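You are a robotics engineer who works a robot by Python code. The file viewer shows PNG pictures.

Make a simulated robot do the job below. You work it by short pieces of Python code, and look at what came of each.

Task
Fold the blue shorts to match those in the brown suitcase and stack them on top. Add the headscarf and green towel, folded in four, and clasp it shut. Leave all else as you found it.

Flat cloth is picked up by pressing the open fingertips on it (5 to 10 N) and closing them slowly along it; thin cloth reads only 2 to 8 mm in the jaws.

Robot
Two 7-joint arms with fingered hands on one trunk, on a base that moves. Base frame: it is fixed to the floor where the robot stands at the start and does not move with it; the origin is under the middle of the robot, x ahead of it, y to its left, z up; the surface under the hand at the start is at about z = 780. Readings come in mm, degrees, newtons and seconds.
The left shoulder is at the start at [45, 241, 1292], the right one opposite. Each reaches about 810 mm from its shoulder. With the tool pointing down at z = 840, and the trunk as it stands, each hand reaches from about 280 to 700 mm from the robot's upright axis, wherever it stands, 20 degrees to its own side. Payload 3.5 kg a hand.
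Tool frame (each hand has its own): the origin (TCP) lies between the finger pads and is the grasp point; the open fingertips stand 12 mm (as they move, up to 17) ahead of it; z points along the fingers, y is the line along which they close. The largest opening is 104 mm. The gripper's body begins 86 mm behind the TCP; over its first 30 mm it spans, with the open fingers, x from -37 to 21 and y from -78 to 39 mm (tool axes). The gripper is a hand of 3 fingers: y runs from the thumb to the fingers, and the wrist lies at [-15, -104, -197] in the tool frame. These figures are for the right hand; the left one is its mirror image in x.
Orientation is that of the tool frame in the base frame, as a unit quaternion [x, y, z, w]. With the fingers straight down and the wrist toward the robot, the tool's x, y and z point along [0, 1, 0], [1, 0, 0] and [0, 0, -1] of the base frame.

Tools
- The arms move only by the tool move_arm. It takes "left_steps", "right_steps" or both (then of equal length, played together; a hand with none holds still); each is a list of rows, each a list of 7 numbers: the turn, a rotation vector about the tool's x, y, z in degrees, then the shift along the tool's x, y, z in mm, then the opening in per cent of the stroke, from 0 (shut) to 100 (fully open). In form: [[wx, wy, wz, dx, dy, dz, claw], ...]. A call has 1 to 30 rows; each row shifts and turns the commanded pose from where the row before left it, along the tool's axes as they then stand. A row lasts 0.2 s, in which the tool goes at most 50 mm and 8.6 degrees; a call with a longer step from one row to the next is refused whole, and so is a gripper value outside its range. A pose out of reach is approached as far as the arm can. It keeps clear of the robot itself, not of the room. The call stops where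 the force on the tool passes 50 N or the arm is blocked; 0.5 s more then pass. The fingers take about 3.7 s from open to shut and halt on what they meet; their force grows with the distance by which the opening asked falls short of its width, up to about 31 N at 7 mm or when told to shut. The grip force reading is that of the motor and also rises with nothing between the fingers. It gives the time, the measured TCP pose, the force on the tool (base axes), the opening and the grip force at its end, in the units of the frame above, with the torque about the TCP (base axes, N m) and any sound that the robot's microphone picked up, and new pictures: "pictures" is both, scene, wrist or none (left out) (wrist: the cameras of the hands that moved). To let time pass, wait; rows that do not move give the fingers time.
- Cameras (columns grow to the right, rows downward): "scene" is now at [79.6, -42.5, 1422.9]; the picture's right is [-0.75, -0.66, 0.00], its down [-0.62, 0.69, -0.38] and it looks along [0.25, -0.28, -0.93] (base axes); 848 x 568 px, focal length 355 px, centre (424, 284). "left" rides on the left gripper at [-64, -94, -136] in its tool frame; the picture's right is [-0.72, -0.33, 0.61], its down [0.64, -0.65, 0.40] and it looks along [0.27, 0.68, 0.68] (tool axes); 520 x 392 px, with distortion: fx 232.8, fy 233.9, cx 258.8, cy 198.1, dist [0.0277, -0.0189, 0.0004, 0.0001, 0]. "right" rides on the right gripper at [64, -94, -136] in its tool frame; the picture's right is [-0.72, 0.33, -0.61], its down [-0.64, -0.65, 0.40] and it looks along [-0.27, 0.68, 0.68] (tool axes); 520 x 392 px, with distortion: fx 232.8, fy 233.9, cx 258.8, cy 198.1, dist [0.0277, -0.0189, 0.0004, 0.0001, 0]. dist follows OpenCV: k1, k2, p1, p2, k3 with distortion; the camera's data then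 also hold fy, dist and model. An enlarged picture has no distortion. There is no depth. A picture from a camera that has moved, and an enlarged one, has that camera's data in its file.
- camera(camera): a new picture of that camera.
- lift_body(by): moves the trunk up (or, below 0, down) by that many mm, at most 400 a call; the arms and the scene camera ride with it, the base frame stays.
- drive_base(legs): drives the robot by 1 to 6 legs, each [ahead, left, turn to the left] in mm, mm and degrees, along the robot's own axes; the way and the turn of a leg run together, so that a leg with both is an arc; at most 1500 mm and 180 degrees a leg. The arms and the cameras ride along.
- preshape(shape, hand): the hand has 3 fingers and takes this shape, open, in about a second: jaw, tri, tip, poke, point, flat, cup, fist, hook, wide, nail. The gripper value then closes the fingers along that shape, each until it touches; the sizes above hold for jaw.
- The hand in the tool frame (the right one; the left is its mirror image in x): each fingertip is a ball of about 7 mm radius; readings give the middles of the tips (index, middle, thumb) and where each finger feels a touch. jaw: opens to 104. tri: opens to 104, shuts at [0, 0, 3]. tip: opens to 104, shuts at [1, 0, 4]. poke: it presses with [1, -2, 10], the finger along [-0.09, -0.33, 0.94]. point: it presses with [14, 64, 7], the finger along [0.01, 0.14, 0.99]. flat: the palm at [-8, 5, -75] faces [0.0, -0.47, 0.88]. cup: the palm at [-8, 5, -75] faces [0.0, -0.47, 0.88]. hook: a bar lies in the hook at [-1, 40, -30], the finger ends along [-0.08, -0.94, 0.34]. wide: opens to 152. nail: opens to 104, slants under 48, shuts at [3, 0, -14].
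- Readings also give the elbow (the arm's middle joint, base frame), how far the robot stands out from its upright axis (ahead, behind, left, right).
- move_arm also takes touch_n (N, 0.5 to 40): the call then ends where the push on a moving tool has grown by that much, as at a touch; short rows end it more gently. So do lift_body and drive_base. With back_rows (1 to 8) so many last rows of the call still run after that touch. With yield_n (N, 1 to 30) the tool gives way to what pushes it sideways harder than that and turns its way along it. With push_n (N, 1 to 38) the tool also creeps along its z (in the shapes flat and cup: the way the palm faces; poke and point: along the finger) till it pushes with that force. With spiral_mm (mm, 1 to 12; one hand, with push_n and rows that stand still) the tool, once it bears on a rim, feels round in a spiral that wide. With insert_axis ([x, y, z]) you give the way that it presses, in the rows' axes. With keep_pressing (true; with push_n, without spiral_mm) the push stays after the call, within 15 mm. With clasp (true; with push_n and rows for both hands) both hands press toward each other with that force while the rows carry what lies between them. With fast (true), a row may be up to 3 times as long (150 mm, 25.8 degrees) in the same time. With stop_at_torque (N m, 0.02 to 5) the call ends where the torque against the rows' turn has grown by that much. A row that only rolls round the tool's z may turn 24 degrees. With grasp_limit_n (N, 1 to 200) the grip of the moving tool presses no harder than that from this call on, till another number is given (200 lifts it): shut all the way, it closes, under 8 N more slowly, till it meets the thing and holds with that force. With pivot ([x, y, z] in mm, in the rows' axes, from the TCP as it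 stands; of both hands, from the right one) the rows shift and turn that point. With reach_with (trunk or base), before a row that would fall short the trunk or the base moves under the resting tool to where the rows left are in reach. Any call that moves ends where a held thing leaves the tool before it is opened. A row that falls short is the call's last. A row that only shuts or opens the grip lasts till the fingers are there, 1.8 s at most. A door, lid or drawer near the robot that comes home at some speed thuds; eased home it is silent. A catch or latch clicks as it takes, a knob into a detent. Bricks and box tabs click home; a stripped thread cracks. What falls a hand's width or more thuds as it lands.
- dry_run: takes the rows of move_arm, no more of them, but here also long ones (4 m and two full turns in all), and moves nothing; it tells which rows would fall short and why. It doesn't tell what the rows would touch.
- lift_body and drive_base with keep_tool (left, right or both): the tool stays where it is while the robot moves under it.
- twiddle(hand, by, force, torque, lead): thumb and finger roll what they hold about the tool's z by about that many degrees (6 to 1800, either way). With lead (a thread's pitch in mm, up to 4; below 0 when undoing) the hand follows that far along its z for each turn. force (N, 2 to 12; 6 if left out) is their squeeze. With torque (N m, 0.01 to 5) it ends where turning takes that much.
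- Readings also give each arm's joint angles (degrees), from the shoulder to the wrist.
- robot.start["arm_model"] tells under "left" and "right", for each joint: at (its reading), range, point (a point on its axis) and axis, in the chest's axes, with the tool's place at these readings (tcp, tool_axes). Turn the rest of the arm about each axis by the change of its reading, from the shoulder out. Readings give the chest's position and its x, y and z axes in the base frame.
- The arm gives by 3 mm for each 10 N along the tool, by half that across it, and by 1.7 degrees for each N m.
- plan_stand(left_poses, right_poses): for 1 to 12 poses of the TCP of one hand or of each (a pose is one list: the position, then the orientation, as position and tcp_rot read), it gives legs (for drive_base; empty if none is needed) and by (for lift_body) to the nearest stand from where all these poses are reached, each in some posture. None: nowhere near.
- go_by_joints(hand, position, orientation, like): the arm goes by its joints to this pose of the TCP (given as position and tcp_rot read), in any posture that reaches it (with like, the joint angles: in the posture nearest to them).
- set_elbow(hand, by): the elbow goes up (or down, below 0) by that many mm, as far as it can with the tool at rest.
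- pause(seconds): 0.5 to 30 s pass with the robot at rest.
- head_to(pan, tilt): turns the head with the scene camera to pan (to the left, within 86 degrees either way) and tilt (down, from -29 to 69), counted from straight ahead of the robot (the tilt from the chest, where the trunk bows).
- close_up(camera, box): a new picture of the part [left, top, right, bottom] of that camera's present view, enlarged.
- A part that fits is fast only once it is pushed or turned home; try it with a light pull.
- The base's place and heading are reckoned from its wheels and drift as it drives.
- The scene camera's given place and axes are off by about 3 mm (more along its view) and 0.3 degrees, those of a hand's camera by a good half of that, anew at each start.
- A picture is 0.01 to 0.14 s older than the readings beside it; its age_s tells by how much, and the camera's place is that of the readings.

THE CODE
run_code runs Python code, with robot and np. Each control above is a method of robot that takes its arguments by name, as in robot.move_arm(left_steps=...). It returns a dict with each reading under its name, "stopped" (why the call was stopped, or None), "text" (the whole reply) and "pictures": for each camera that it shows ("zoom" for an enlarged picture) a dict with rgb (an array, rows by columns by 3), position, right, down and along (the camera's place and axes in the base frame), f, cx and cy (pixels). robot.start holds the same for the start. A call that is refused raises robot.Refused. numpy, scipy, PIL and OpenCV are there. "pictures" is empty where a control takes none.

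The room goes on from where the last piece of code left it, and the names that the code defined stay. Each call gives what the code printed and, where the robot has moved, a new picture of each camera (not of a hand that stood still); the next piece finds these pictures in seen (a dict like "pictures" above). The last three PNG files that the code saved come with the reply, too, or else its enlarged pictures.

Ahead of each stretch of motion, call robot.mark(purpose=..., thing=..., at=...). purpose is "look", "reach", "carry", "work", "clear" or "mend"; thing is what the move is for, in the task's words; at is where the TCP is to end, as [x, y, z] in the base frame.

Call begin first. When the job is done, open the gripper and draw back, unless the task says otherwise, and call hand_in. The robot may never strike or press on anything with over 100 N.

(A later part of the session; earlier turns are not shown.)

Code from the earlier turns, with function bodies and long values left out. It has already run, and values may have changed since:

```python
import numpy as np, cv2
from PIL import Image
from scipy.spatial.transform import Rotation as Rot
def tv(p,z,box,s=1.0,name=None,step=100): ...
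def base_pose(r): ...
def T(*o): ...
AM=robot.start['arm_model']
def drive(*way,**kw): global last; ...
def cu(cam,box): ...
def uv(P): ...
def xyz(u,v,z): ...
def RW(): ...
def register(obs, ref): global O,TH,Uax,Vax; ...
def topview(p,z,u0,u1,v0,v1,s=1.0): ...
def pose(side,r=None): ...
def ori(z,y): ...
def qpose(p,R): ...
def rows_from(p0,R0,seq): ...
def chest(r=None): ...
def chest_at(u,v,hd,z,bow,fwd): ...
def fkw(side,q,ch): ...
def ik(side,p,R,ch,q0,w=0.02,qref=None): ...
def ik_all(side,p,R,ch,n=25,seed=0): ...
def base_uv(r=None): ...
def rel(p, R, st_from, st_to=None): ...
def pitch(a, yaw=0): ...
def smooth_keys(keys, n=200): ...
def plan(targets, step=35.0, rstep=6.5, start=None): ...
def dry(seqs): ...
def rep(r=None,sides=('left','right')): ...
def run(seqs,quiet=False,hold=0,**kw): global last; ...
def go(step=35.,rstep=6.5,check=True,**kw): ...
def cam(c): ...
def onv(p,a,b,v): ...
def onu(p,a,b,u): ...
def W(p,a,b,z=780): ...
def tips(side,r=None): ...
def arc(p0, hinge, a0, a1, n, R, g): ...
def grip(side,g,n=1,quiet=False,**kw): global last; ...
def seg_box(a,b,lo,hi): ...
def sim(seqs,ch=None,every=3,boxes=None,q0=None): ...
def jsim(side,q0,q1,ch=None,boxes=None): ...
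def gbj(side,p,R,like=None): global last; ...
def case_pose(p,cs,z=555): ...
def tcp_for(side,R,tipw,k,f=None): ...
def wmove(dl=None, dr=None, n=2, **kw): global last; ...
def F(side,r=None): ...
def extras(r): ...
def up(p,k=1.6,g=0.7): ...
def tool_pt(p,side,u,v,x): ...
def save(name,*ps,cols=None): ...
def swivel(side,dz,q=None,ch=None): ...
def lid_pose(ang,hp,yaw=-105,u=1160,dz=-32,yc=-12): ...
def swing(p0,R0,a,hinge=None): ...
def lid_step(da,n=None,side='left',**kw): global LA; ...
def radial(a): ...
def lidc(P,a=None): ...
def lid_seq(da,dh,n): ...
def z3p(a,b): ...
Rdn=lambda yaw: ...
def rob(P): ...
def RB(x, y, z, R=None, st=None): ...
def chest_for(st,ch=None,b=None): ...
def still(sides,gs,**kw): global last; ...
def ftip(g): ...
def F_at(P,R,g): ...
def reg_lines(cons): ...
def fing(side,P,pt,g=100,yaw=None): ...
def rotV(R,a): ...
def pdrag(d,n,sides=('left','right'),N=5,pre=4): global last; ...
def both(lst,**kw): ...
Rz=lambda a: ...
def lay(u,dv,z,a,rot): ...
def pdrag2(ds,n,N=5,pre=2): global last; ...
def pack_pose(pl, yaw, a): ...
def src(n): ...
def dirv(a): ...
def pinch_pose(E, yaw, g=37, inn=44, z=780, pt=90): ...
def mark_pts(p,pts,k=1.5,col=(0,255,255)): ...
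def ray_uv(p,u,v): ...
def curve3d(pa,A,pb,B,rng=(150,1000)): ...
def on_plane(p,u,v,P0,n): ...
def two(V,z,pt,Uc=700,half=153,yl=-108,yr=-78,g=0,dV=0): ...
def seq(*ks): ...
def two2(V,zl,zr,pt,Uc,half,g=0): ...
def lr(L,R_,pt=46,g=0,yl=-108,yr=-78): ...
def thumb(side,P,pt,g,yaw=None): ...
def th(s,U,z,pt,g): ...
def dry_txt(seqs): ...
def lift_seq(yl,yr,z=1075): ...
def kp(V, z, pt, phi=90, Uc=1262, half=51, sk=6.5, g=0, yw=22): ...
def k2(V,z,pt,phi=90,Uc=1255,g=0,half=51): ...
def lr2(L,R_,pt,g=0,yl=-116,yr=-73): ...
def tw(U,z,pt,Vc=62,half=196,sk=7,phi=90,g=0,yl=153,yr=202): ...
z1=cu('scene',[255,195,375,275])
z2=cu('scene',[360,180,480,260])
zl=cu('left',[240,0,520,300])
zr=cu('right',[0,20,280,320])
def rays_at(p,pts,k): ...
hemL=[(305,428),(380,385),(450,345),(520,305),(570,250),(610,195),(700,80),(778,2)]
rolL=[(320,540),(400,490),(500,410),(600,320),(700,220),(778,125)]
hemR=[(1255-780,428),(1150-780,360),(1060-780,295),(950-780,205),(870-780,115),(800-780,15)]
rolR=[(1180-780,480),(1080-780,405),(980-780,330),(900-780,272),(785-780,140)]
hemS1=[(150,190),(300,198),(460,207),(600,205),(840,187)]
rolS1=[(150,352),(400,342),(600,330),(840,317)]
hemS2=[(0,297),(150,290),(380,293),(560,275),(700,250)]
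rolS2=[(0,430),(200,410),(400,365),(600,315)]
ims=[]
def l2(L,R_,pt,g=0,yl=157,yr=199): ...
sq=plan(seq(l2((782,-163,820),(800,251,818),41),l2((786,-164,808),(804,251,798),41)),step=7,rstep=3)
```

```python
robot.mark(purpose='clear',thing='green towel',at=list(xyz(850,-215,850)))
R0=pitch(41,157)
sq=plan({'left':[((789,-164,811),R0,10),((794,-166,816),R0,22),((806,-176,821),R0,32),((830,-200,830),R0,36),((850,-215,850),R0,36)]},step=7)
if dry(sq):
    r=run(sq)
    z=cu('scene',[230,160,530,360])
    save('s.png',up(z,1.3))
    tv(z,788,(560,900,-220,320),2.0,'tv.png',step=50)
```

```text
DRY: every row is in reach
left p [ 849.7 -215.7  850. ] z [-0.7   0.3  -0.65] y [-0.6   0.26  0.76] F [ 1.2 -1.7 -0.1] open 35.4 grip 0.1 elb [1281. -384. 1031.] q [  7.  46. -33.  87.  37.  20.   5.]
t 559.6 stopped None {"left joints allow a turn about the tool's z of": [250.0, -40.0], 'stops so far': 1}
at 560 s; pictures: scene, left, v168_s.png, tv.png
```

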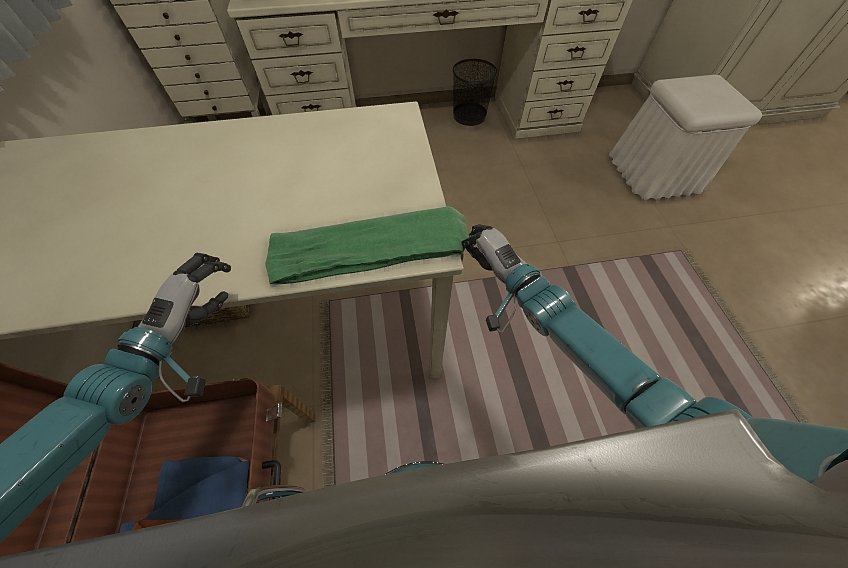

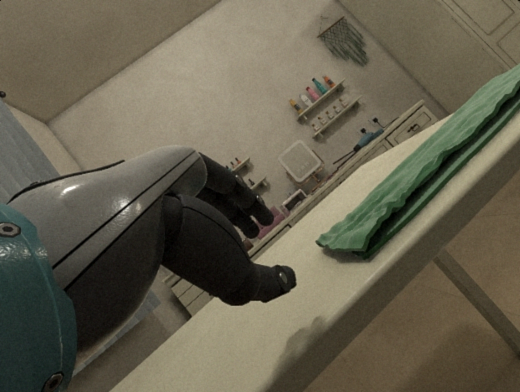

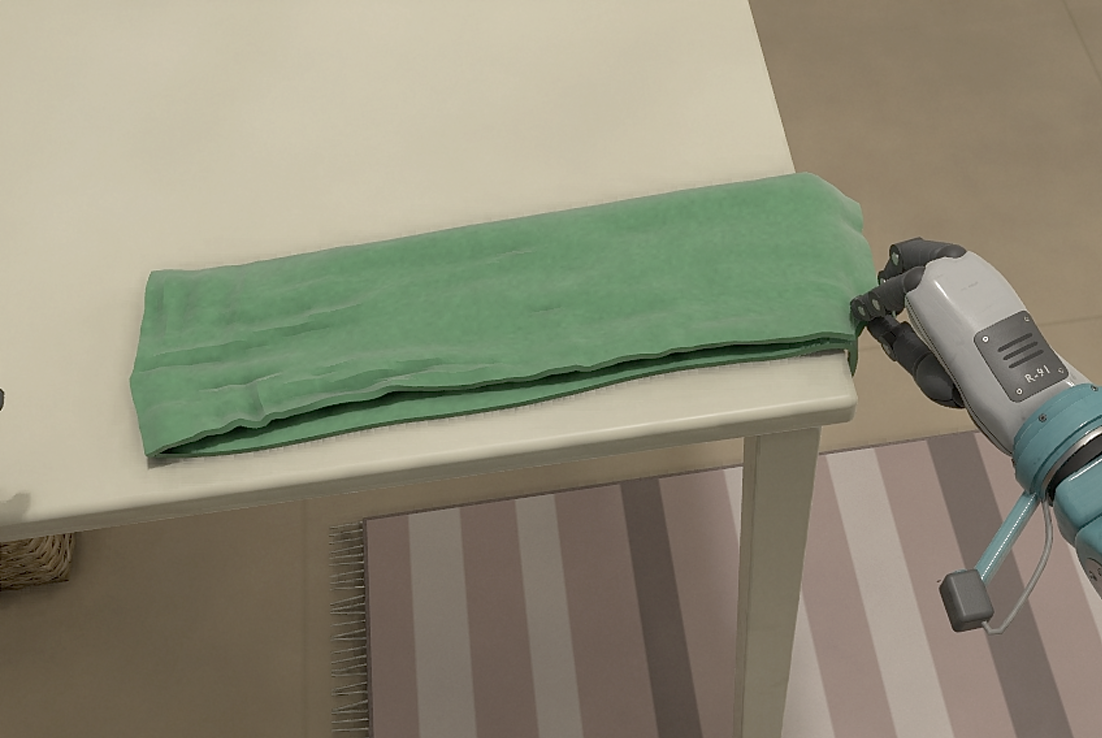

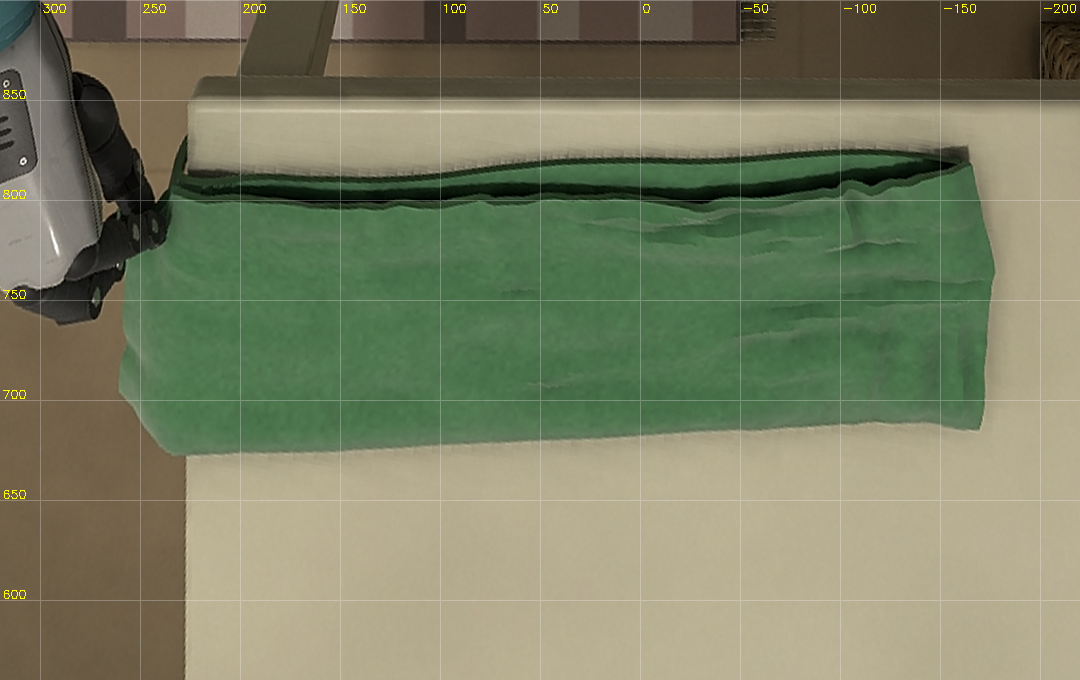

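```python
robot.mark(purpose='clear',thing='green towel',at=list(xyz(880,310,830)))
R0=pitch(41,199)
sq=plan({'right':[((805,253,799),R0,10),((810,258,802),R0,22),((825,272,806),R0,32),((850,292,812),R0,36)]},step=8)
if dry(sq):
    r=run(sq)
    z=cu('scene',[390,180,510,290])
    zr=cu('right',[60,150,300,330])
    save('s.png',up(z,1.2),up(zr,1.6,0.55))
```

```text
DRY: every row is in reach
right p [850.2 291.7 811.9] z [-0.71 -0.24 -0.66] y [-0.62 -0.21  0.75] F [-1.8  0.7 -1. ] open 37.4 grip 0.1 elb [1302.  429.  973.] q [  2.  26. -19.  83.   7.  14.  16.]
t 561.6 stopped None {"right joints allow a turn about the tool's z of": [40.0, -260.0], 'stops so far': 1}
at 562 s; pictures: scene, right
```

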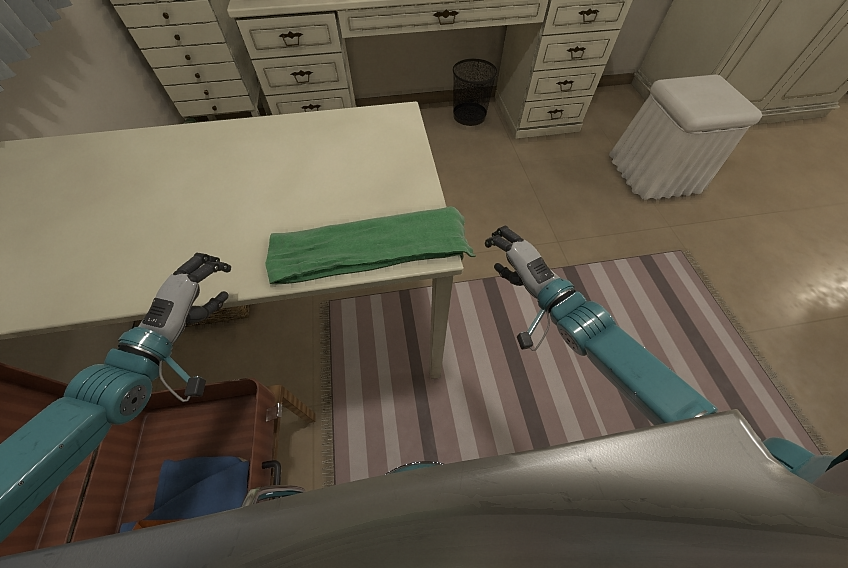

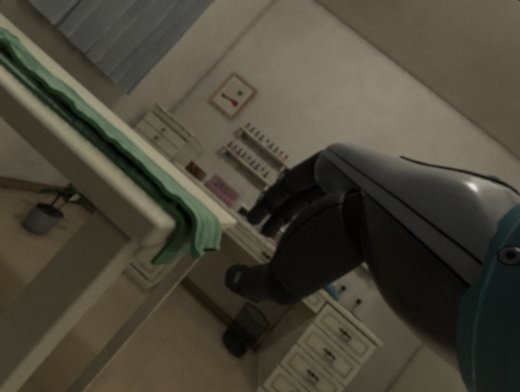

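```python
z=cu('scene',[410,190,500,280])
zr=cu('right',[120,170,260,290])
a=up(z,1.2);b=up(zr,1.7,0.55)
Image.fromarray(a).save('a.png');Image.fromarray(b).save('b.png')
print(z['rgb'].shape,zr['rgb'].shape,uv(zr['position']))
```

```text
(568, 848, 3) (392, 520, 3) [1024.9  284.6  830.3]
at 562 s; pictures: a.png, b.png
```

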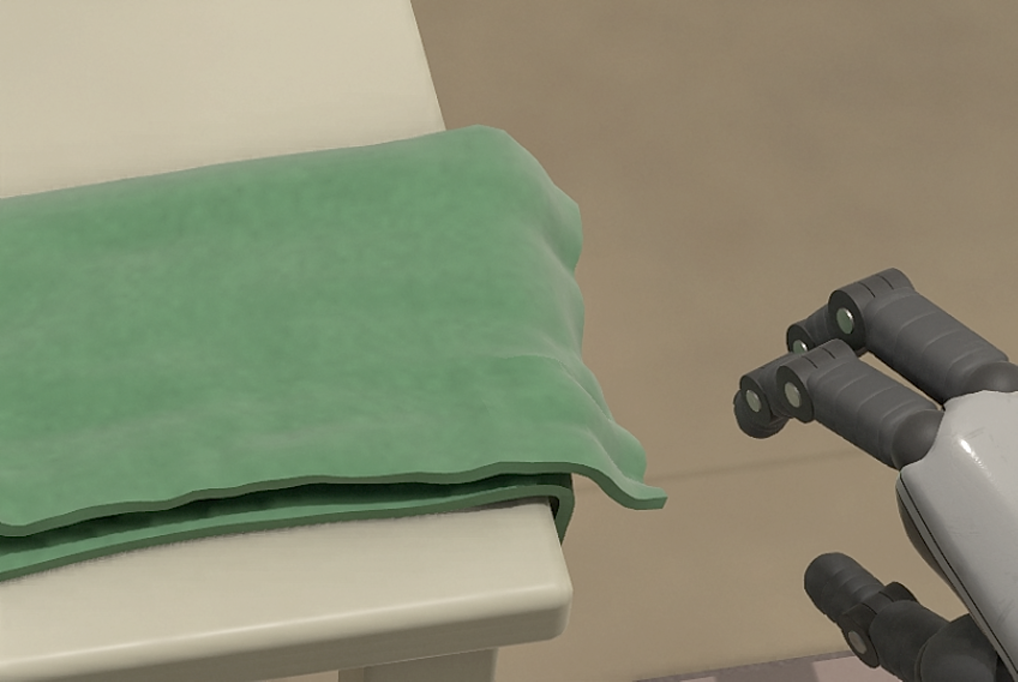

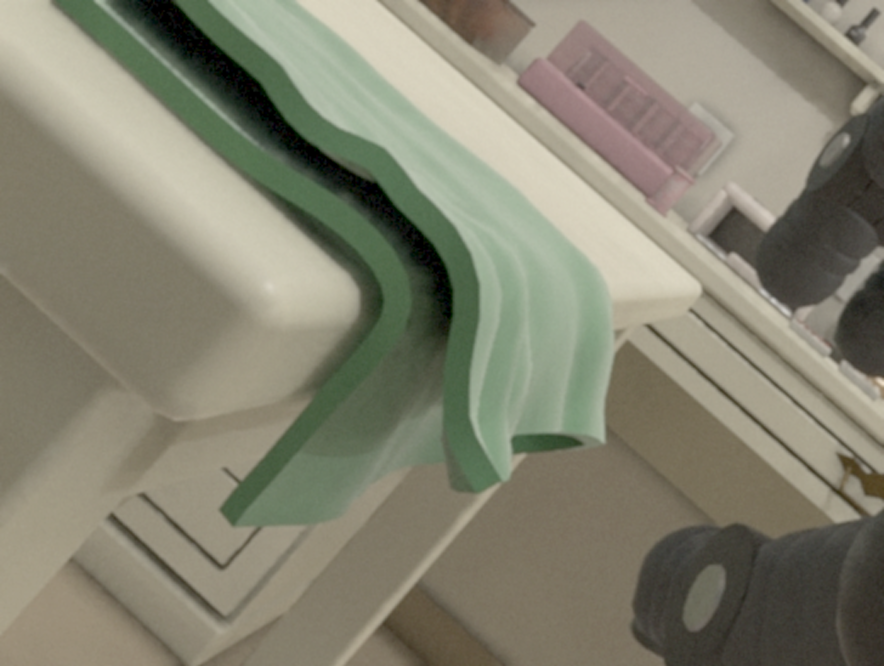

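```python
def chinfo(r):
    b=base_pose(r);c=np.array(r['chest position']);A=np.array(r['chest axes'])
    h=np.radians(b[2]);f=(c[0]-b[0])*np.cos(h)+(c[1]-b[1])*np.sin(h)
    return round(c[2]),round(np.degrees(np.arcsin(-A[0][2])),1),round(f),r['trunk travel left (down, up)']
for k,v in list(globals().items()):
    if isinstance(v,dict) and 'chest position' in v:
        try: print(k,chinfo(v))
        except Exception as e: print(k,e)
    if isinstance(v,tuple) and len(v)==2 and isinstance(v[0],np.ndarray) and v[0].shape==(3,) and isinstance(v[1],np.ndarray) and v[1].shape==(3,3) and v[0][2]>850:
        print('T',k,v[0].round(0),round(np.degrees(np.arcsin(-v[1][2,0])),1),round(np.degrees(np.arctan2(v[1][1,0],v[1][0,0]))))
print(chinfo(robot.start))
```

```text
r (1251, np.float64(5.4), 31, [-345.0, 409.0])
last (1251, np.float64(5.4), 31, [-345.0, 409.0])
T ch [1266.  125. 1144.] 10.6 180
T mid [1447. -267. 1060.] -25.3 -29
T tl [ 883. -133. 1085.] -0.0 -117
T Lr [1248. -571.  940.] 0.0 -25
T chp [1043.  -23. 1116.] 12.1 -128
T preL [ 860. -350.  960.] -0.0 -35
T preR [ 650. -330.  960.] -0.0 -10
T tr [ 882.  258. 1098.] -0.0 -68
T chl [1296.  -19. 1070.] 15.2 -89
(1293, np.float64(3.9), 23, [-387.0, 367.0])
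at 562 s; pictures: none, as the robot has not moved
```

```python
def CH(u,v,hd,z): return chest_at(u,v,hd,z,np.interp(z,[906,993,1070,1116,1144,1251,1293],[29,21,15.2,12.1,10.6,5.4,3.9]),np.interp(z,[906,993,1070,1144,1251,1293],[175,135,100,70,31,23]))
def Rax(ax,a): return Rot.from_rotvec(np.array(ax,float)/np.linalg.norm(ax)*np.radians(a)).as_matrix()
def best_ik(s,p,R,ch,n=14,seed=0):
    rg=np.array(AM[s]['range']);rs=np.random.RandomState(seed);out=[]
    for i in range(n):
        q0=np.array([40,35,-30,80,20,-20,10.])+(rs.randn(7)*[25,20,30,20,60,30,50] if i else 0)
        q,e=ik(s,p,R,ch,q0);out.append((e+0.01*np.abs(q-[40,35,-30,80,20,-20,10]).sum(),e,q))
    out.sort(key=lambda a:a[0]);return out[0][2],out[0][1]
ch=chest()
for tilt in(0,15):
  for s,yaw in(('left',90),('right',270)):
    for U in(705,790):
        R=Rax([0,1,0],tilt)@pitch(90,yaw);q,e=best_ik(s,np.array([U,48,797.]),R,ch,4)
        print('table',tilt,s,U,q.round(0),round(e,1),R[:,2].round(2),fkw(s,q,ch)[2][3].round(0))
for zc in(1060,990):
  ch=CH(1262,50,-90,zc)
  for s,yaw in(('left',180),('right',0)):
    for V in(-425,-510):
      for U,zz,rot in((1160,640,0),(1360,478,30)):
        R=Rax([1,0,0],-20)@Rax([0,1,0],rot)@pitch(90,yaw);q,e=best_ik(s,np.array([U,V,zz],float),R,ch,3)
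        print('case',zc,s,V,U,zz,q.round(0),round(e,1),R[:,2].round(2),fkw(s,q,ch)[2][3].round(0))
```

```text
table 0 left 705 [ 68.  -7. -48.  11.  81. -53. -91.] 76.2 [ 0.  0. -1.] [1041. -119. 1129.]
table 0 left 790 [ 65.  -9. -35.  11.  67. -62. -90.] 18.2 [ 0.  0. -1.] [1045. -116. 1120.]
table 0 right 705 [ 68.  -9. -49.  11.  80. -51. -89.] 80.9 [-0. -0. -1.] [1043.  233. 1129.]
table 0 right 790 [ 65. -11. -38.  11.  69. -59. -88.] 23.1 [-0. -0. -1.] [1048.  228. 1121.]
table 15 left 705 [  66.   -8.  -47.   11.   81.  -45. -100.] 44.2 [-0.3  0.  -1. ] [1045. -116. 1121.]
table 15 left 790 [ 52.  -1. -38.  41.  60. -57. -83.] 0.0 [-0.3  0.  -1. ] [1079. -157. 1057.]
table 15 right 705 [ 66. -10. -49.  11.  80. -43. -98.] 49.4 [-0.3 -0.  -1. ] [1048.  229. 1121.]
table 15 right 790 [ 53.  -6. -36.  35.  57. -55. -83.] 0.1 [-0.3 -0.  -1. ] [1075.  258. 1066.]
case 1060 left -425 1160 640 [ 54.   9. -71.  93.  34. -55. -24.] 0.0 [-0.  -0.3 -0.9] [1523. -266.  821.]
case 1060 left -425 1360 478 [ 48.  24. -81.  40. -17.  53.  22.] 0.0 [-0.5 -0.3 -0.8] [1597. -231.  814.]
case 1060 left -510 1160 640 [ 59.   2. -64.  72.  46. -51. -42.] 0.0 [-0.  -0.3 -0.9] [1489. -290.  843.]
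case 1060 left -510 1360 478 [ 57.   9. -85.  11. -14.  62.  24.] 26.4 [-0.5 -0.3 -0.8] [1522. -274.  828.]
case 1060 right -425 1160 640 [ 47.  44. -63. 112.  54. -47. -41.] 0.0 [ 0.  -0.3 -0.9] [ 831. -208.  861.]
case 1060 right -425 1360 478 [ 54. -22. -89.  31.  24. -48. -15.] 3.2 [-0.5 -0.3 -0.8] [1161. -241.  844.]
case 1060 right -510 1160 640 [ 51.  33. -53.  92.  64. -53. -59.] 0.0 [ 0.  -0.3 -0.9] [ 878. -241.  846.]
case 1060 right -510 1360 478 [ 61. -22. -90.  21.  37. -37. -27.] 37.5 [-0.5 -0.3 -0.8] [1161. -264.  864.]
case 990 left -425 1160 640 [ 61.  10. -69. 108.  33. -69. -16.] 0.0 [-0.  -0.3 -0.9] [1527. -307.  758.]
case 990 left -425 1360 478 [ 57.  42. -87.  77. -16.  34.  28.] 0.0 [-0.5 -0.3 -0.8] [1685. -246.  786.]
case 990 left -510 1160 640 [ 67.   6. -64.  90.  43. -63. -29.] 0.0 [-0.  -0.3 -0.9] [1510. -332.  782.]
case 990 left -510 1360 478 [  43.   19.  -29.   53.  104.  -65. -127.] 0.1 [-0.5 -0.3 -0.8] [1585. -238.  723.]
case 990 right -425 1160 640 [ 53.  48. -56. 127.  53. -58. -32.] 0.0 [ 0.  -0.3 -0.9] [ 814. -234.  804.]
case 990 right -425 1360 478 [ 51. -13. -72.  65.   7. -73. -19.] 0.0 [-0.5 -0.3 -0.8] [1114. -254.  735.]
case 990 right -510 1160 640 [ 59.  39. -52. 109.  63. -60. -46.] 0.0 [ 0.  -0.3 -0.9] [ 850. -270.  796.]
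case 990 right -510 1360 478 [ 60. -22. -62.  38.  12. -60. -31.] 0.0 [-0.5 -0.3 -0.8] [1158. -286.  782.]
at 562 s; pictures: none, as the robot has not moved
```

```python
print('top corner',T((z,665/1.2,500/1.2),(zr,490/1.7,484/1.7)))
for nm,pts in(('bot',[(60,5),(240,150),(330,200),(385,260),(398,300),(370,350),(300,430),(230,518)]),('top',[(175,5),(280,100),(370,160),(440,235),(465,300),(455,400),(470,460),(490,484)])):
    P=np.array([on_plane(zr,a/1.7,b/1.7,[808,0,0],np.array([1.,0,0])) for a,b in pts]);L=np.linalg.norm(np.diff(P,axis=0),axis=1).sum()
    print(nm,P[:,1:].round(0).tolist(),'flat end V',round(P[0,1]+L))
print('fold tip',T((z,578/1.2,205/1.2),(zr,603/1.7,440/1.7)))
zz=cu('scene',[245,175,495,305])
tv(zz,790,(650,860,-200,290),2.6,'tv.png',step=50)
```

```text
top corner (array([809. , 265.3, 769. ]), [0.6, 0.6])
bot [[158.0, 781.0], [197.0, 783.0], [215.0, 786.0], [228.0, 785.0], [234.0, 781.0], [236.0, 772.0], [236.0, 755.0], [237.0, 737.0]] flat end V 280
top [[172.0, 794.0], [197.0, 793.0], [215.0, 796.0], [232.0, 794.0], [243.0, 789.0], [252.0, 775.0], [261.0, 770.0], [266.0, 769.0]] flat end V 276
fold tip (array([687.9, 269.1, 761.7]), [0.8, 0.8])
at 562 s; pictures: tv.png
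```

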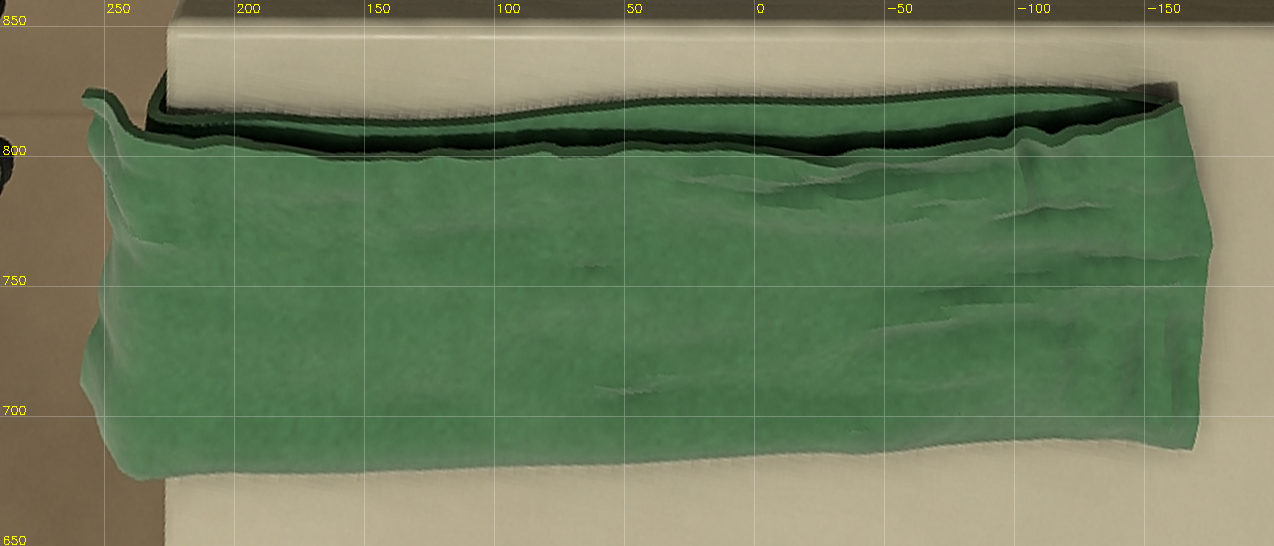

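```python
b=base_uv();print(b)
Rp=pitch(90,272.3)
restL=RB(400,330,1040,pitch(45,-8));print(restL[0])
keys={'left':[((880,-235,905),pitch(42,160),36),((930,-255,990),pitch(44,166),36),(restL[0],restL[1],36)],
      'right':[((858,270,890),pitch(55,212),50),((830,170,960),pitch(75,243),62),((770,58,975),Rp,70)]}
sq=plan(keys,step=35,rstep=7.5)
print(len(sq['right']))
qe=sim(sq,every=4);dry(sq)
ch2=CH(b[0],b[1],b[2],1140)
s2={'right':[(np.array([748,50,zz_]),Rp,70) for zz_ in(865,830,797,850,900,950,1010)]}
sim(s2,ch=ch2,every=1,q0=qe)
```

```text
[1363.1   62.8  180.2]
[ 964.5 -268.9 1040. ]
12
left 0 q [  1.  48. -25.  94.  39.  15.   3.] err 0.0 elbow [1302. -391. 1036.] clear 214
left 4 q [-19.  44.   2. 117.  41.  -3.  -0.] err 0.0 elbow [1376. -386. 1040.] clear 303
left 8 q [-28.  36.  19. 133.  38. -19.   3.] err 0.0 elbow [1422. -362. 1037.] clear 378
left 11 q [-31.  31.  27. 143.  36. -28.   7.] err 0.0 elbow [1442. -345. 1033.] clear 422
left min clear 214 max err 0.0 min margin 1 q end [-31.  31.  27. 143.  36. -28.   7.] elbow [1442. -345. 1033.]
right 0 q [  4.  36. -25.  94.  11.   3.  21.] err 0.0 elbow [1293.  471.  997.] clear 234
right 4 q [ 58.  56. -78. 103.  61. -13.   4.] err 0.0 elbow [1157.  540. 1138.] clear 282
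right 8 q [ 74.  33. -76.  79.  99. -48. -40.] err 0.0 elbow [1058.  443. 1158.] clear 323
right 11 q [ 86.  -8. -74.  12. 107. -75. -79.] err 0.8 elbow [1020.  233. 1209.] clear 348
right min clear 234 max err 0.8 min margin 10 q end [ 86.  -8. -74.  12. 107. -75. -79.] elbow [1020.  233. 1209.]
DRY: every row is in reach
right 0 q [ 88.   3. -75.  38. 104. -70. -64.] err 0.0 elbow [ 974.  288. 1078.] clear 238
right 1 q [ 85.   0. -75.  33. 104. -68. -69.] err 0.0 elbow [ 978.  276. 1063.] clear 203
right 2 q [ 83.  -4. -75.  23. 104. -67. -76.] err 0.0 elbow [ 984.  253. 1053.] clear 170
right 3 q [ 87.   2. -75.  36. 104. -69. -66.] err 0.0 elbow [ 976.  284. 1071.] clear 223
right 4 q [ 91.   4. -75.  41. 104. -73. -61.] err 0.0 elbow [ 971.  294. 1094.] clear 273
right 5 q [ 96.   4. -74.  42. 106. -76. -58.] err 0.0 elbow [ 968.  296. 1120.] clear 323
right 6 q [102.   2. -72.  38. 107. -82. -56.] err 0.0 elbow [ 969.  288. 1154.] clear 383
right min clear 170 max err 0.0 min margin 19 q end [102.   2. -72.  38. 107. -82. -56.] elbow [ 969.  288. 1154.]
at 562 s; pictures: scene
```

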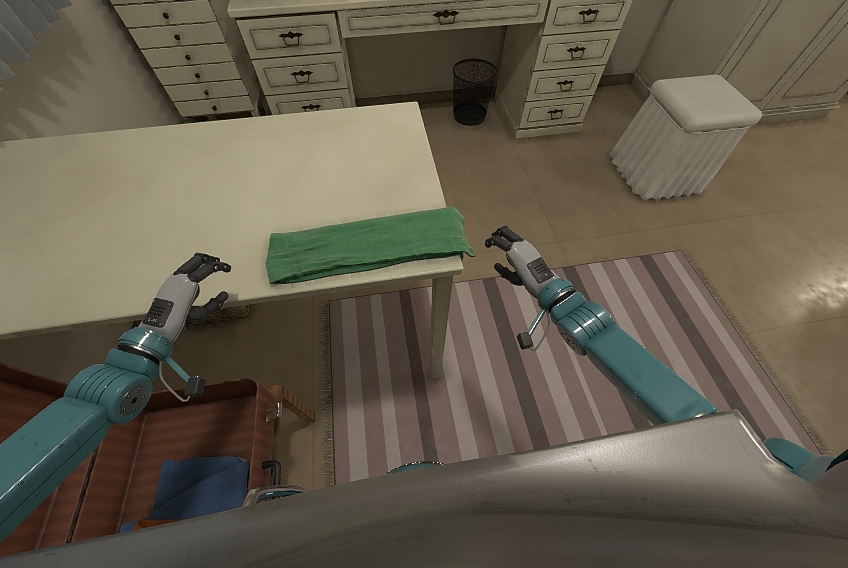

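```python
stD=(1235,135,-153)
hov=rel((750,52,890),Rp,stD,b);print(hov[0],hov[1][:,1].round(2))
restL=RB(450,310,985,pitch(45,-10));print(restL[0],rel(restL[0],restL[1],b,stD)[0])
keys={'left':[((875,-228,905),pitch(42,161),36),(restL[0],restL[1],36)],
      'right':[((865,275,870),pitch(58,212),52),(hov[0],hov[1],70)]}
sq=plan(keys,step=35,rstep=7.5)
print(len(sq['right']))
qe=sim(sq,every=4);dry(sq)
ch2=CH(*stD,1251)
s2={'right':[(np.array([748,50,zz_]),Rp,70) for zz_ in(865,830,797,850,900,950,1020)]}
sim(s2,ch=ch2,every=1,q0=qe)
```

```text
[892.7 207.  890. ] [-0.4 -0.9  0. ]
[ 914.5 -249.1  985. ] [ 974.8 -345.5  985. ]
9
left 0 q [  2.  47. -26.  93.  39.  15.   2.] err 0.0 elbow [1301. -388. 1032.] clear 211
left 4 q [-14.  39.  -1. 114.  38.  -5.  -2.] err 0.0 elbow [1364. -367. 1019.] clear 284
left 8 q [-20.  30.  12. 129.  32. -23.   1.] err 0.0 elbow [1396. -334. 1004.] clear 346
left min clear 211 max err 0.0 min margin 15 q end [-20.  30.  12. 129.  32. -23.   1.] elbow [1396. -334. 1004.]
right 0 q [  3.  35. -24.  92.  10.   4.  20.] err 0.0 elbow [1294.  468.  995.] clear 232
right 4 q [ 44.  58. -69. 105.  48. -17.  10.] err 0.0 elbow [1190.  547. 1115.] clear 268
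right 8 q [ 65.  47. -79.  99.  80. -46. -20.] err 0.0 elbow [1114.  505. 1139.] clear 276
right min clear 232 max err 0.0 min margin 39 q end [ 65.  47. -79.  99.  80. -46. -20.] elbow [1114.  505. 1139.]
DRY: every row is in reach
right 0 q [ 63.  46. -80.  95.  80. -43. -22.] err 0.0 elbow [ 816.  411. 1128.] clear 238
right 1 q [ 60.  43. -81.  90.  80. -40. -26.] err 0.0 elbow [ 821.  404. 1113.] clear 203
right 2 q [ 57.  41. -81.  85.  81. -37. -31.] err 0.0 elbow [ 827.  394. 1098.] clear 170
right 3 q [ 61.  45. -80.  93.  79. -42. -24.] err 0.0 elbow [ 818.  408. 1122.] clear 223
right 4 q [ 66.  47. -78.  99.  80. -47. -19.] err 0.0 elbow [ 812.  417. 1143.] clear 273
right 5 q [ 71.  49. -76. 103.  83. -52. -16.] err 0.0 elbow [ 806.  422. 1163.] clear 323
right 6 q [ 78.  50. -73. 107.  88. -60. -13.] err 0.0 elbow [ 799.  423. 1192.] clear 393
right min clear 170 max err 0.0 min margin 37 q end [ 78.  50. -73. 107.  88. -60. -13.] elbow [ 799.  423. 1192.]
at 562 s; pictures: scene
```

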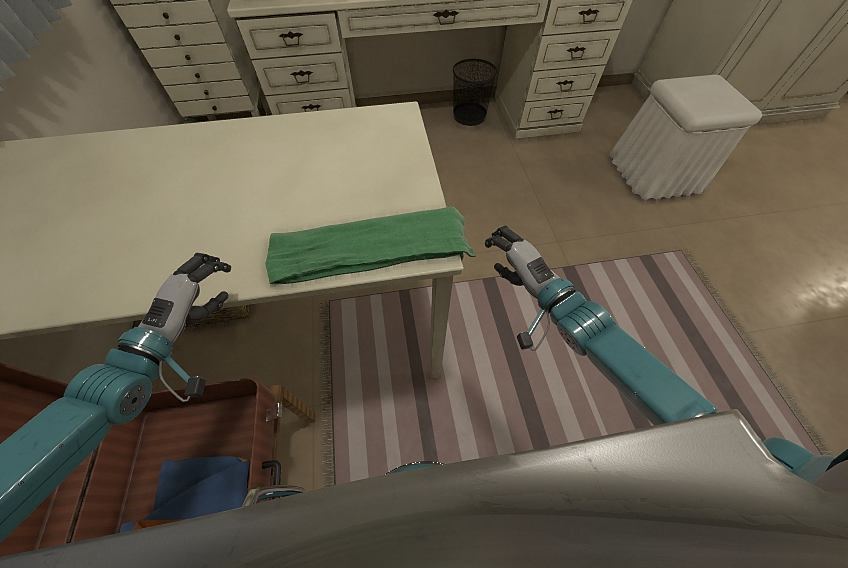

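```python
robot.mark(purpose='reach',thing='green towel',at=list(xyz(748,50,800)))
r=run(sq)
r=drive(stD)
rep(r)
ps=cam('scene')
tv(ps,780,(200,1000,-400,400),1.2,'tv.png',step=100)
```

```text
left p [ 915.4 -250.2  984.6] z [-0.69  0.12 -0.71] y [-0.7   0.11  0.71] F [ 1.1 -2.   0.1] open 35.4 grip 0.1 elb [1397. -323.  998.] q [-19.  28.  14. 129.  36. -24.  -3.]
right p [892.7 207.3 890.3] z [-0.  0. -1.] y [-0.42 -0.91 -0.  ] F [-0.5 -0.1 -0.5] open 70.8 grip 0.1 elb [1094.  506. 1189.] q [  81.   47. -102.   99.   87.  -34.  -17.]
t 564.0 stopped None {"left joints allow a turn about the tool's z of": [50.0, -30.0], "right joints allow a turn about the tool's z of": [0.0, -150.0], 'stops so far': 1}
base uv [1236.7  136.2] hd -153.1 stopped None
left p [ 974.7 -346.4  984.5] z [-0.67 -0.2  -0.71] y [-0.68 -0.21  0.7 ] F [ 1.4 -1.1  0.6] open 35.4 grip 0.1 elb [1438. -196.  998.] q [-19.  28.  14. 129.  36. -24.  -3.]
right p [749.5  51.  889.5] z [-0. -0. -1.] y [ 0.04 -1.    0.  ] F [-0.7 -0.1  0.2] open 70.8 grip 0.1 elb [ 794.  408. 1188.] q [  81.   47. -102.   99.   87.  -34.  -17.]
t 566.0 stopped None {'stops so far': 1}
at 566 s; pictures: scene, right, left, tv.png
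```

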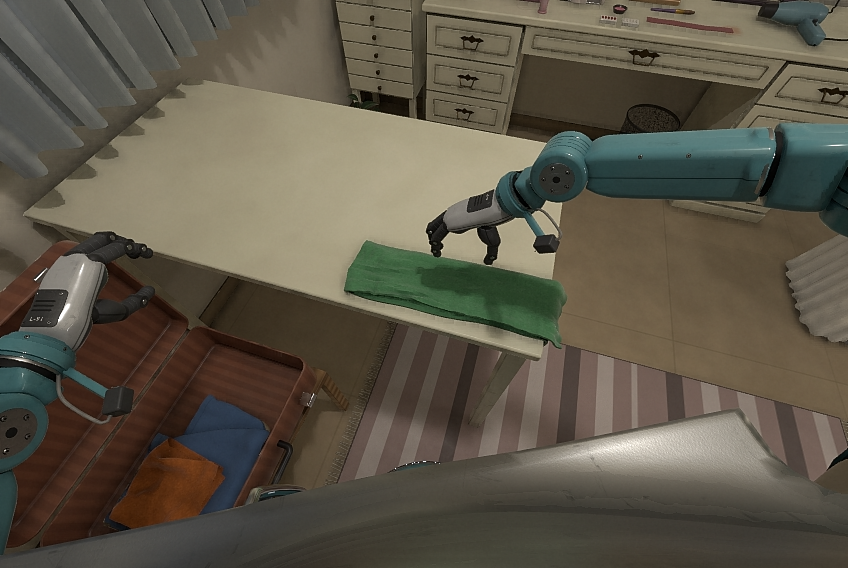

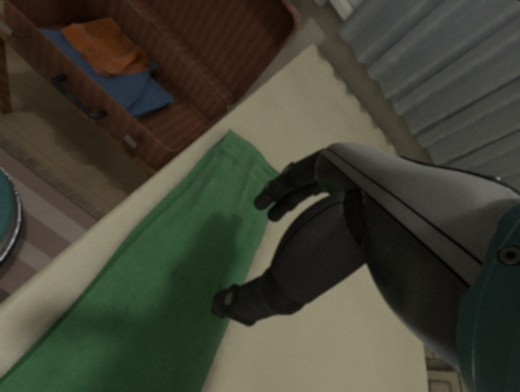

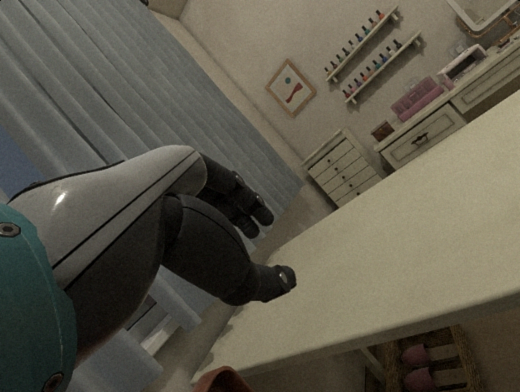

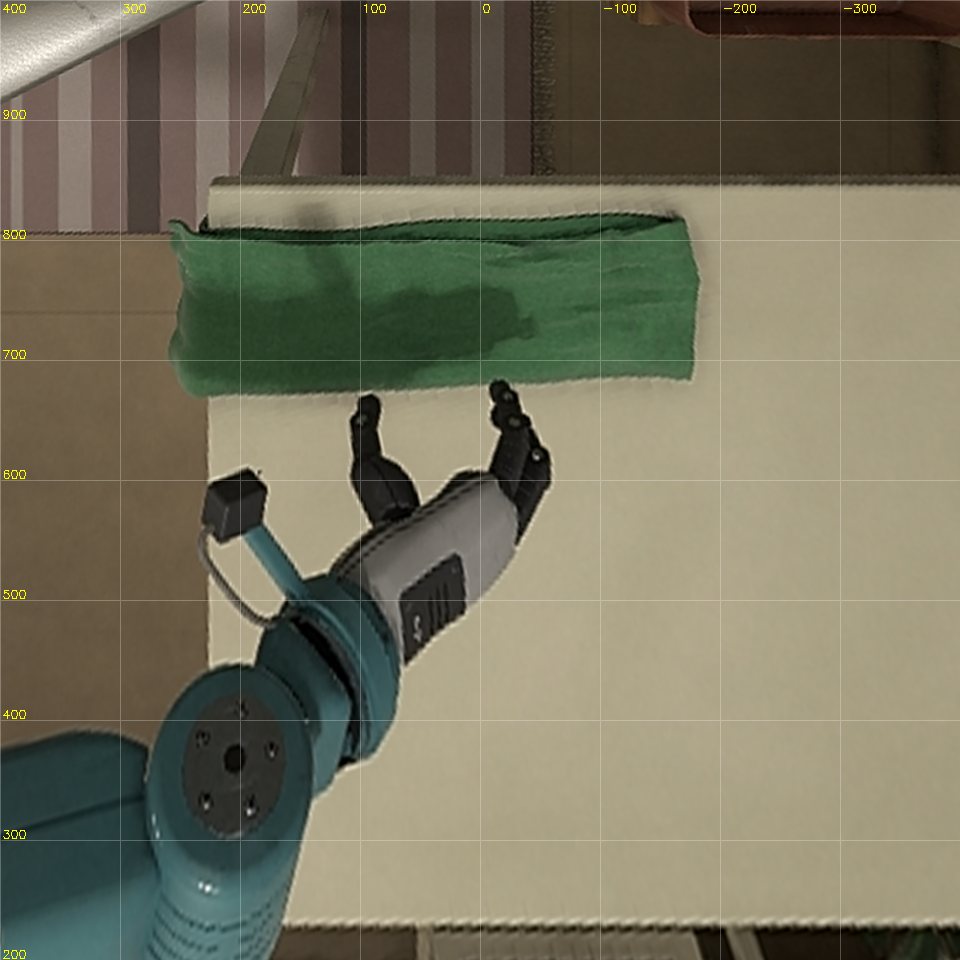

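```python
r=go(right=[((748,48,808),Rp,70)],step=25)
r=still(('right',),[70]*4,push_n=6);rep(r,('right',));print(r['right_fingertips'])
r=still(('right',),[65,60,55,50,45,40,35,30,25,20,15,10,5,0,0,0],push_n=6);rep(r,('right',));print(r['right_fingertips'])
z=cu('scene',[330,200,590,375]);pr=cam('right')
save('s.png',up(z,1.4));save('h.png',up(cu('right',[100,120,380,330]),2,0.6))
```

```text
DRY: every row is in reach
right p [748.9  48.7 807.8] z [-0. -0. -1.] y [ 0.04 -1.    0.  ] F [-0.4 -0.5 -0.6] open 70.8 grip 0.1 elb [ 802.  386. 1142.] q [  71.   41. -101.   87.   88.  -27.  -26.]
t 567.8 stopped None {"right joints allow a turn about the tool's z of": [0.0, -90.0], 'stops so far': 1}
right p [749.1  48.  797.7] z [-0. -0. -1.] y [ 0.04 -1.    0.  ] F [-0.1  0.   2.3] open 71.0 grip 0.1 elb [ 804.  382. 1136.] q [  69.   40. -101.   85.   89.  -26.  -28.]
t 569.0 stopped None {'left_mean force': [0.83, -1.75, 0.69], 'right_mean force': [-0.37, 0.01, -0.16], "right joints allow a turn about the tool's z of": [0.0, -80.0], 'stops so far': 1}
[[5.7, 42.6, 4.6], [-11.4, 42.9, 3.5], [0.2, -45.6, 3.1]]
right p [748.7  47.1 797. ] z [-0.   -0.01 -1.  ] y [ 0.04 -1.    0.01] F [-0.1 -0.3  5.5] open 9.3 grip 31.5 elb [ 804.  382. 1135.] q [  69.   40. -101.   85.   89.  -26.  -28.]
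t 576.2 stopped None {'left_mean force': [0.84, -1.74, 0.69], 'right_mean force': [-0.17, -0.6, 5.74], "right joints allow a turn about the tool's z of": [0.0, -80.0], 'stops so far': 1}
[[4.7, 12.1, 3.4], [-9.5, 12.0, 3.0], [0.3, -8.5, 2.4]]
at 576 s; pictures: scene, right, v170_s.png, v171_h.png
```

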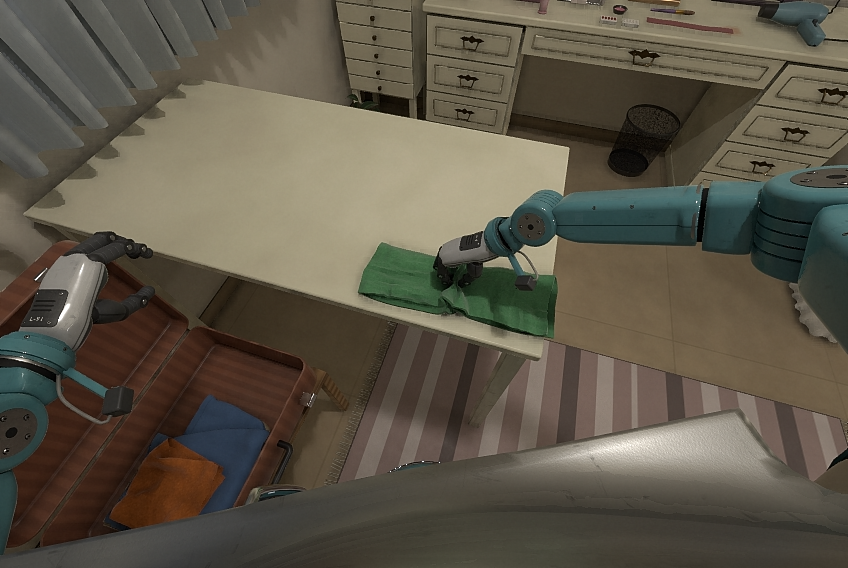

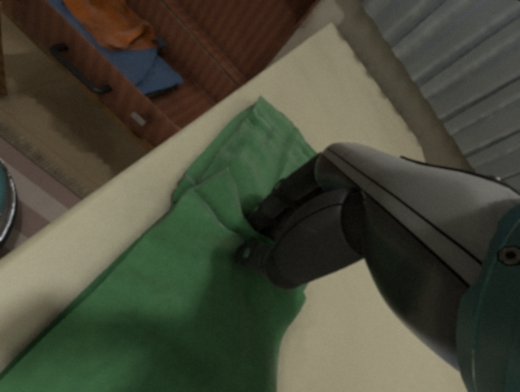

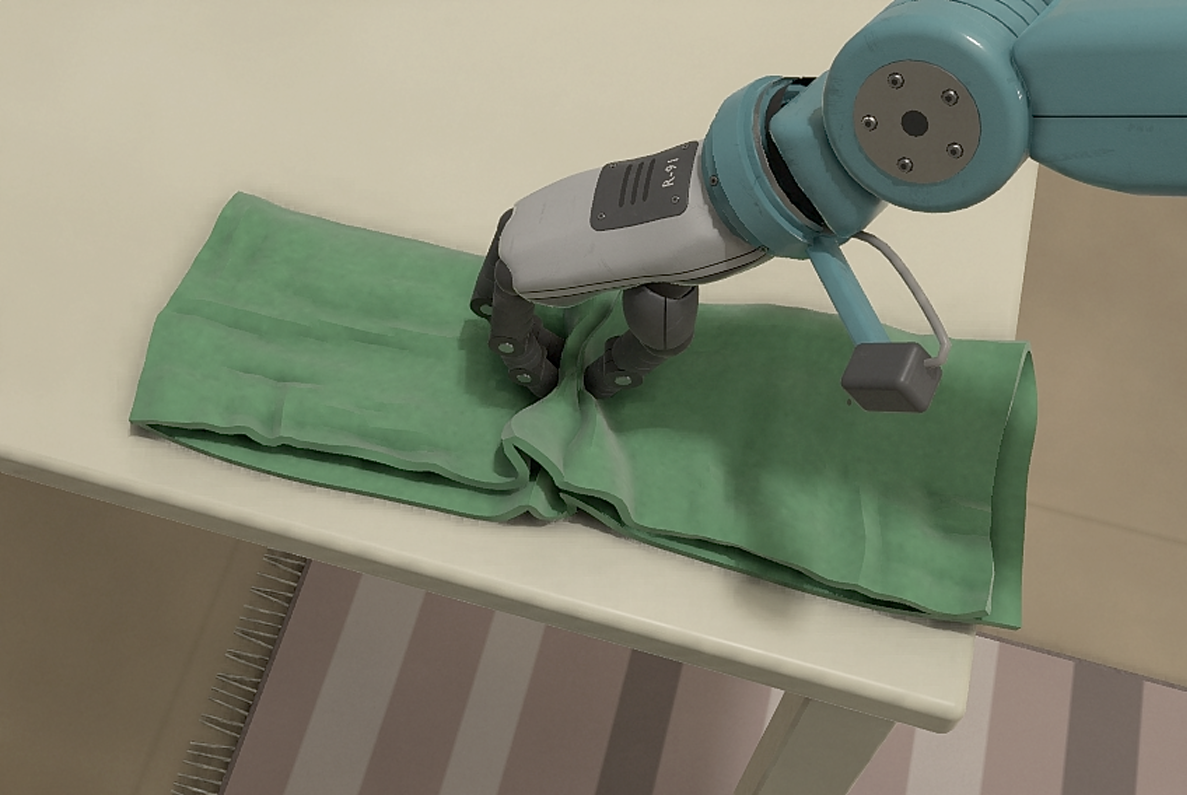

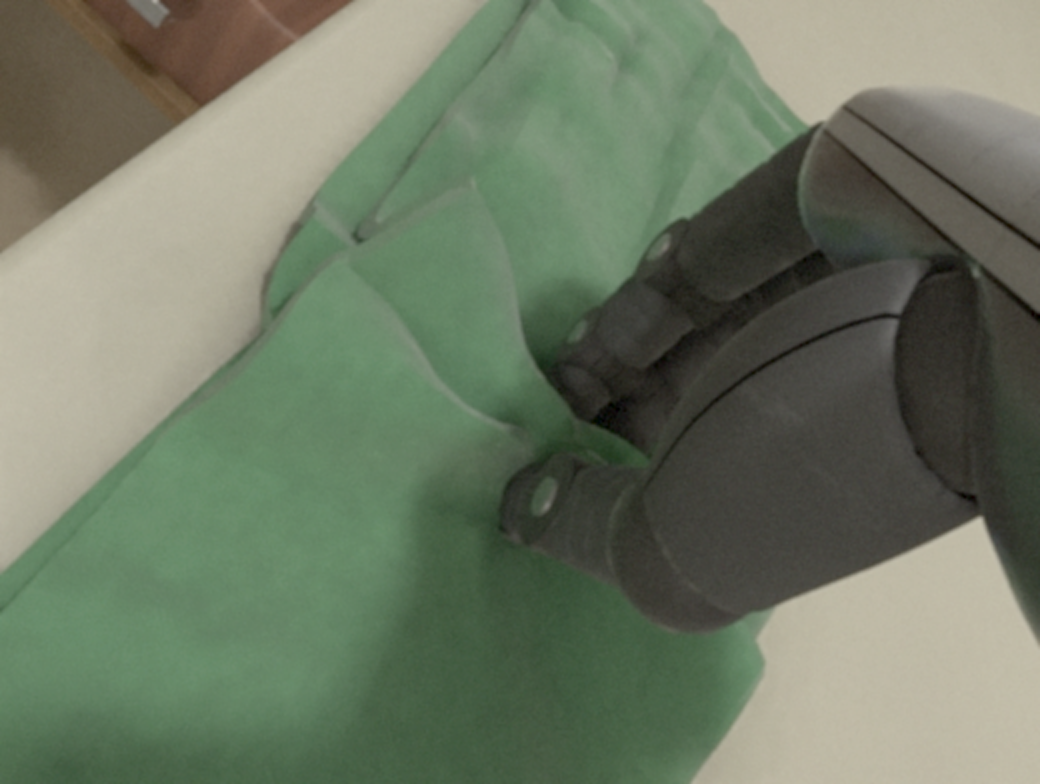

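```python
robot.mark(purpose='work',thing='green towel',at=list(xyz(748,48,1030)))
r=go(right=[((748,48,860),Rp,0)],step=10)
z=cu('scene',[330,190,590,365]);pr=cam('right')
save('s.png',up(z,1.4));save('h.png',up(cu('right',[60,100,400,355]),2,0.6))
```

```text
DRY: every row is in reach
right p [748.7  49.4 856.5] z [ 0.    0.01 -1.  ] y [ 0.04 -1.   -0.01] F [-0.2 -0.4 -0.5] open 9.0 grip 30.8 elb [ 797.  399. 1165.] q [ 75.  45. -99.  94.  86. -33. -20.]
t 578.1 stopped None {"right joints allow a turn about the tool's z of": [0.0, -140.0], 'stops so far': 1}
at 578 s; pictures: scene, right, v172_s.png, v173_h.png
```

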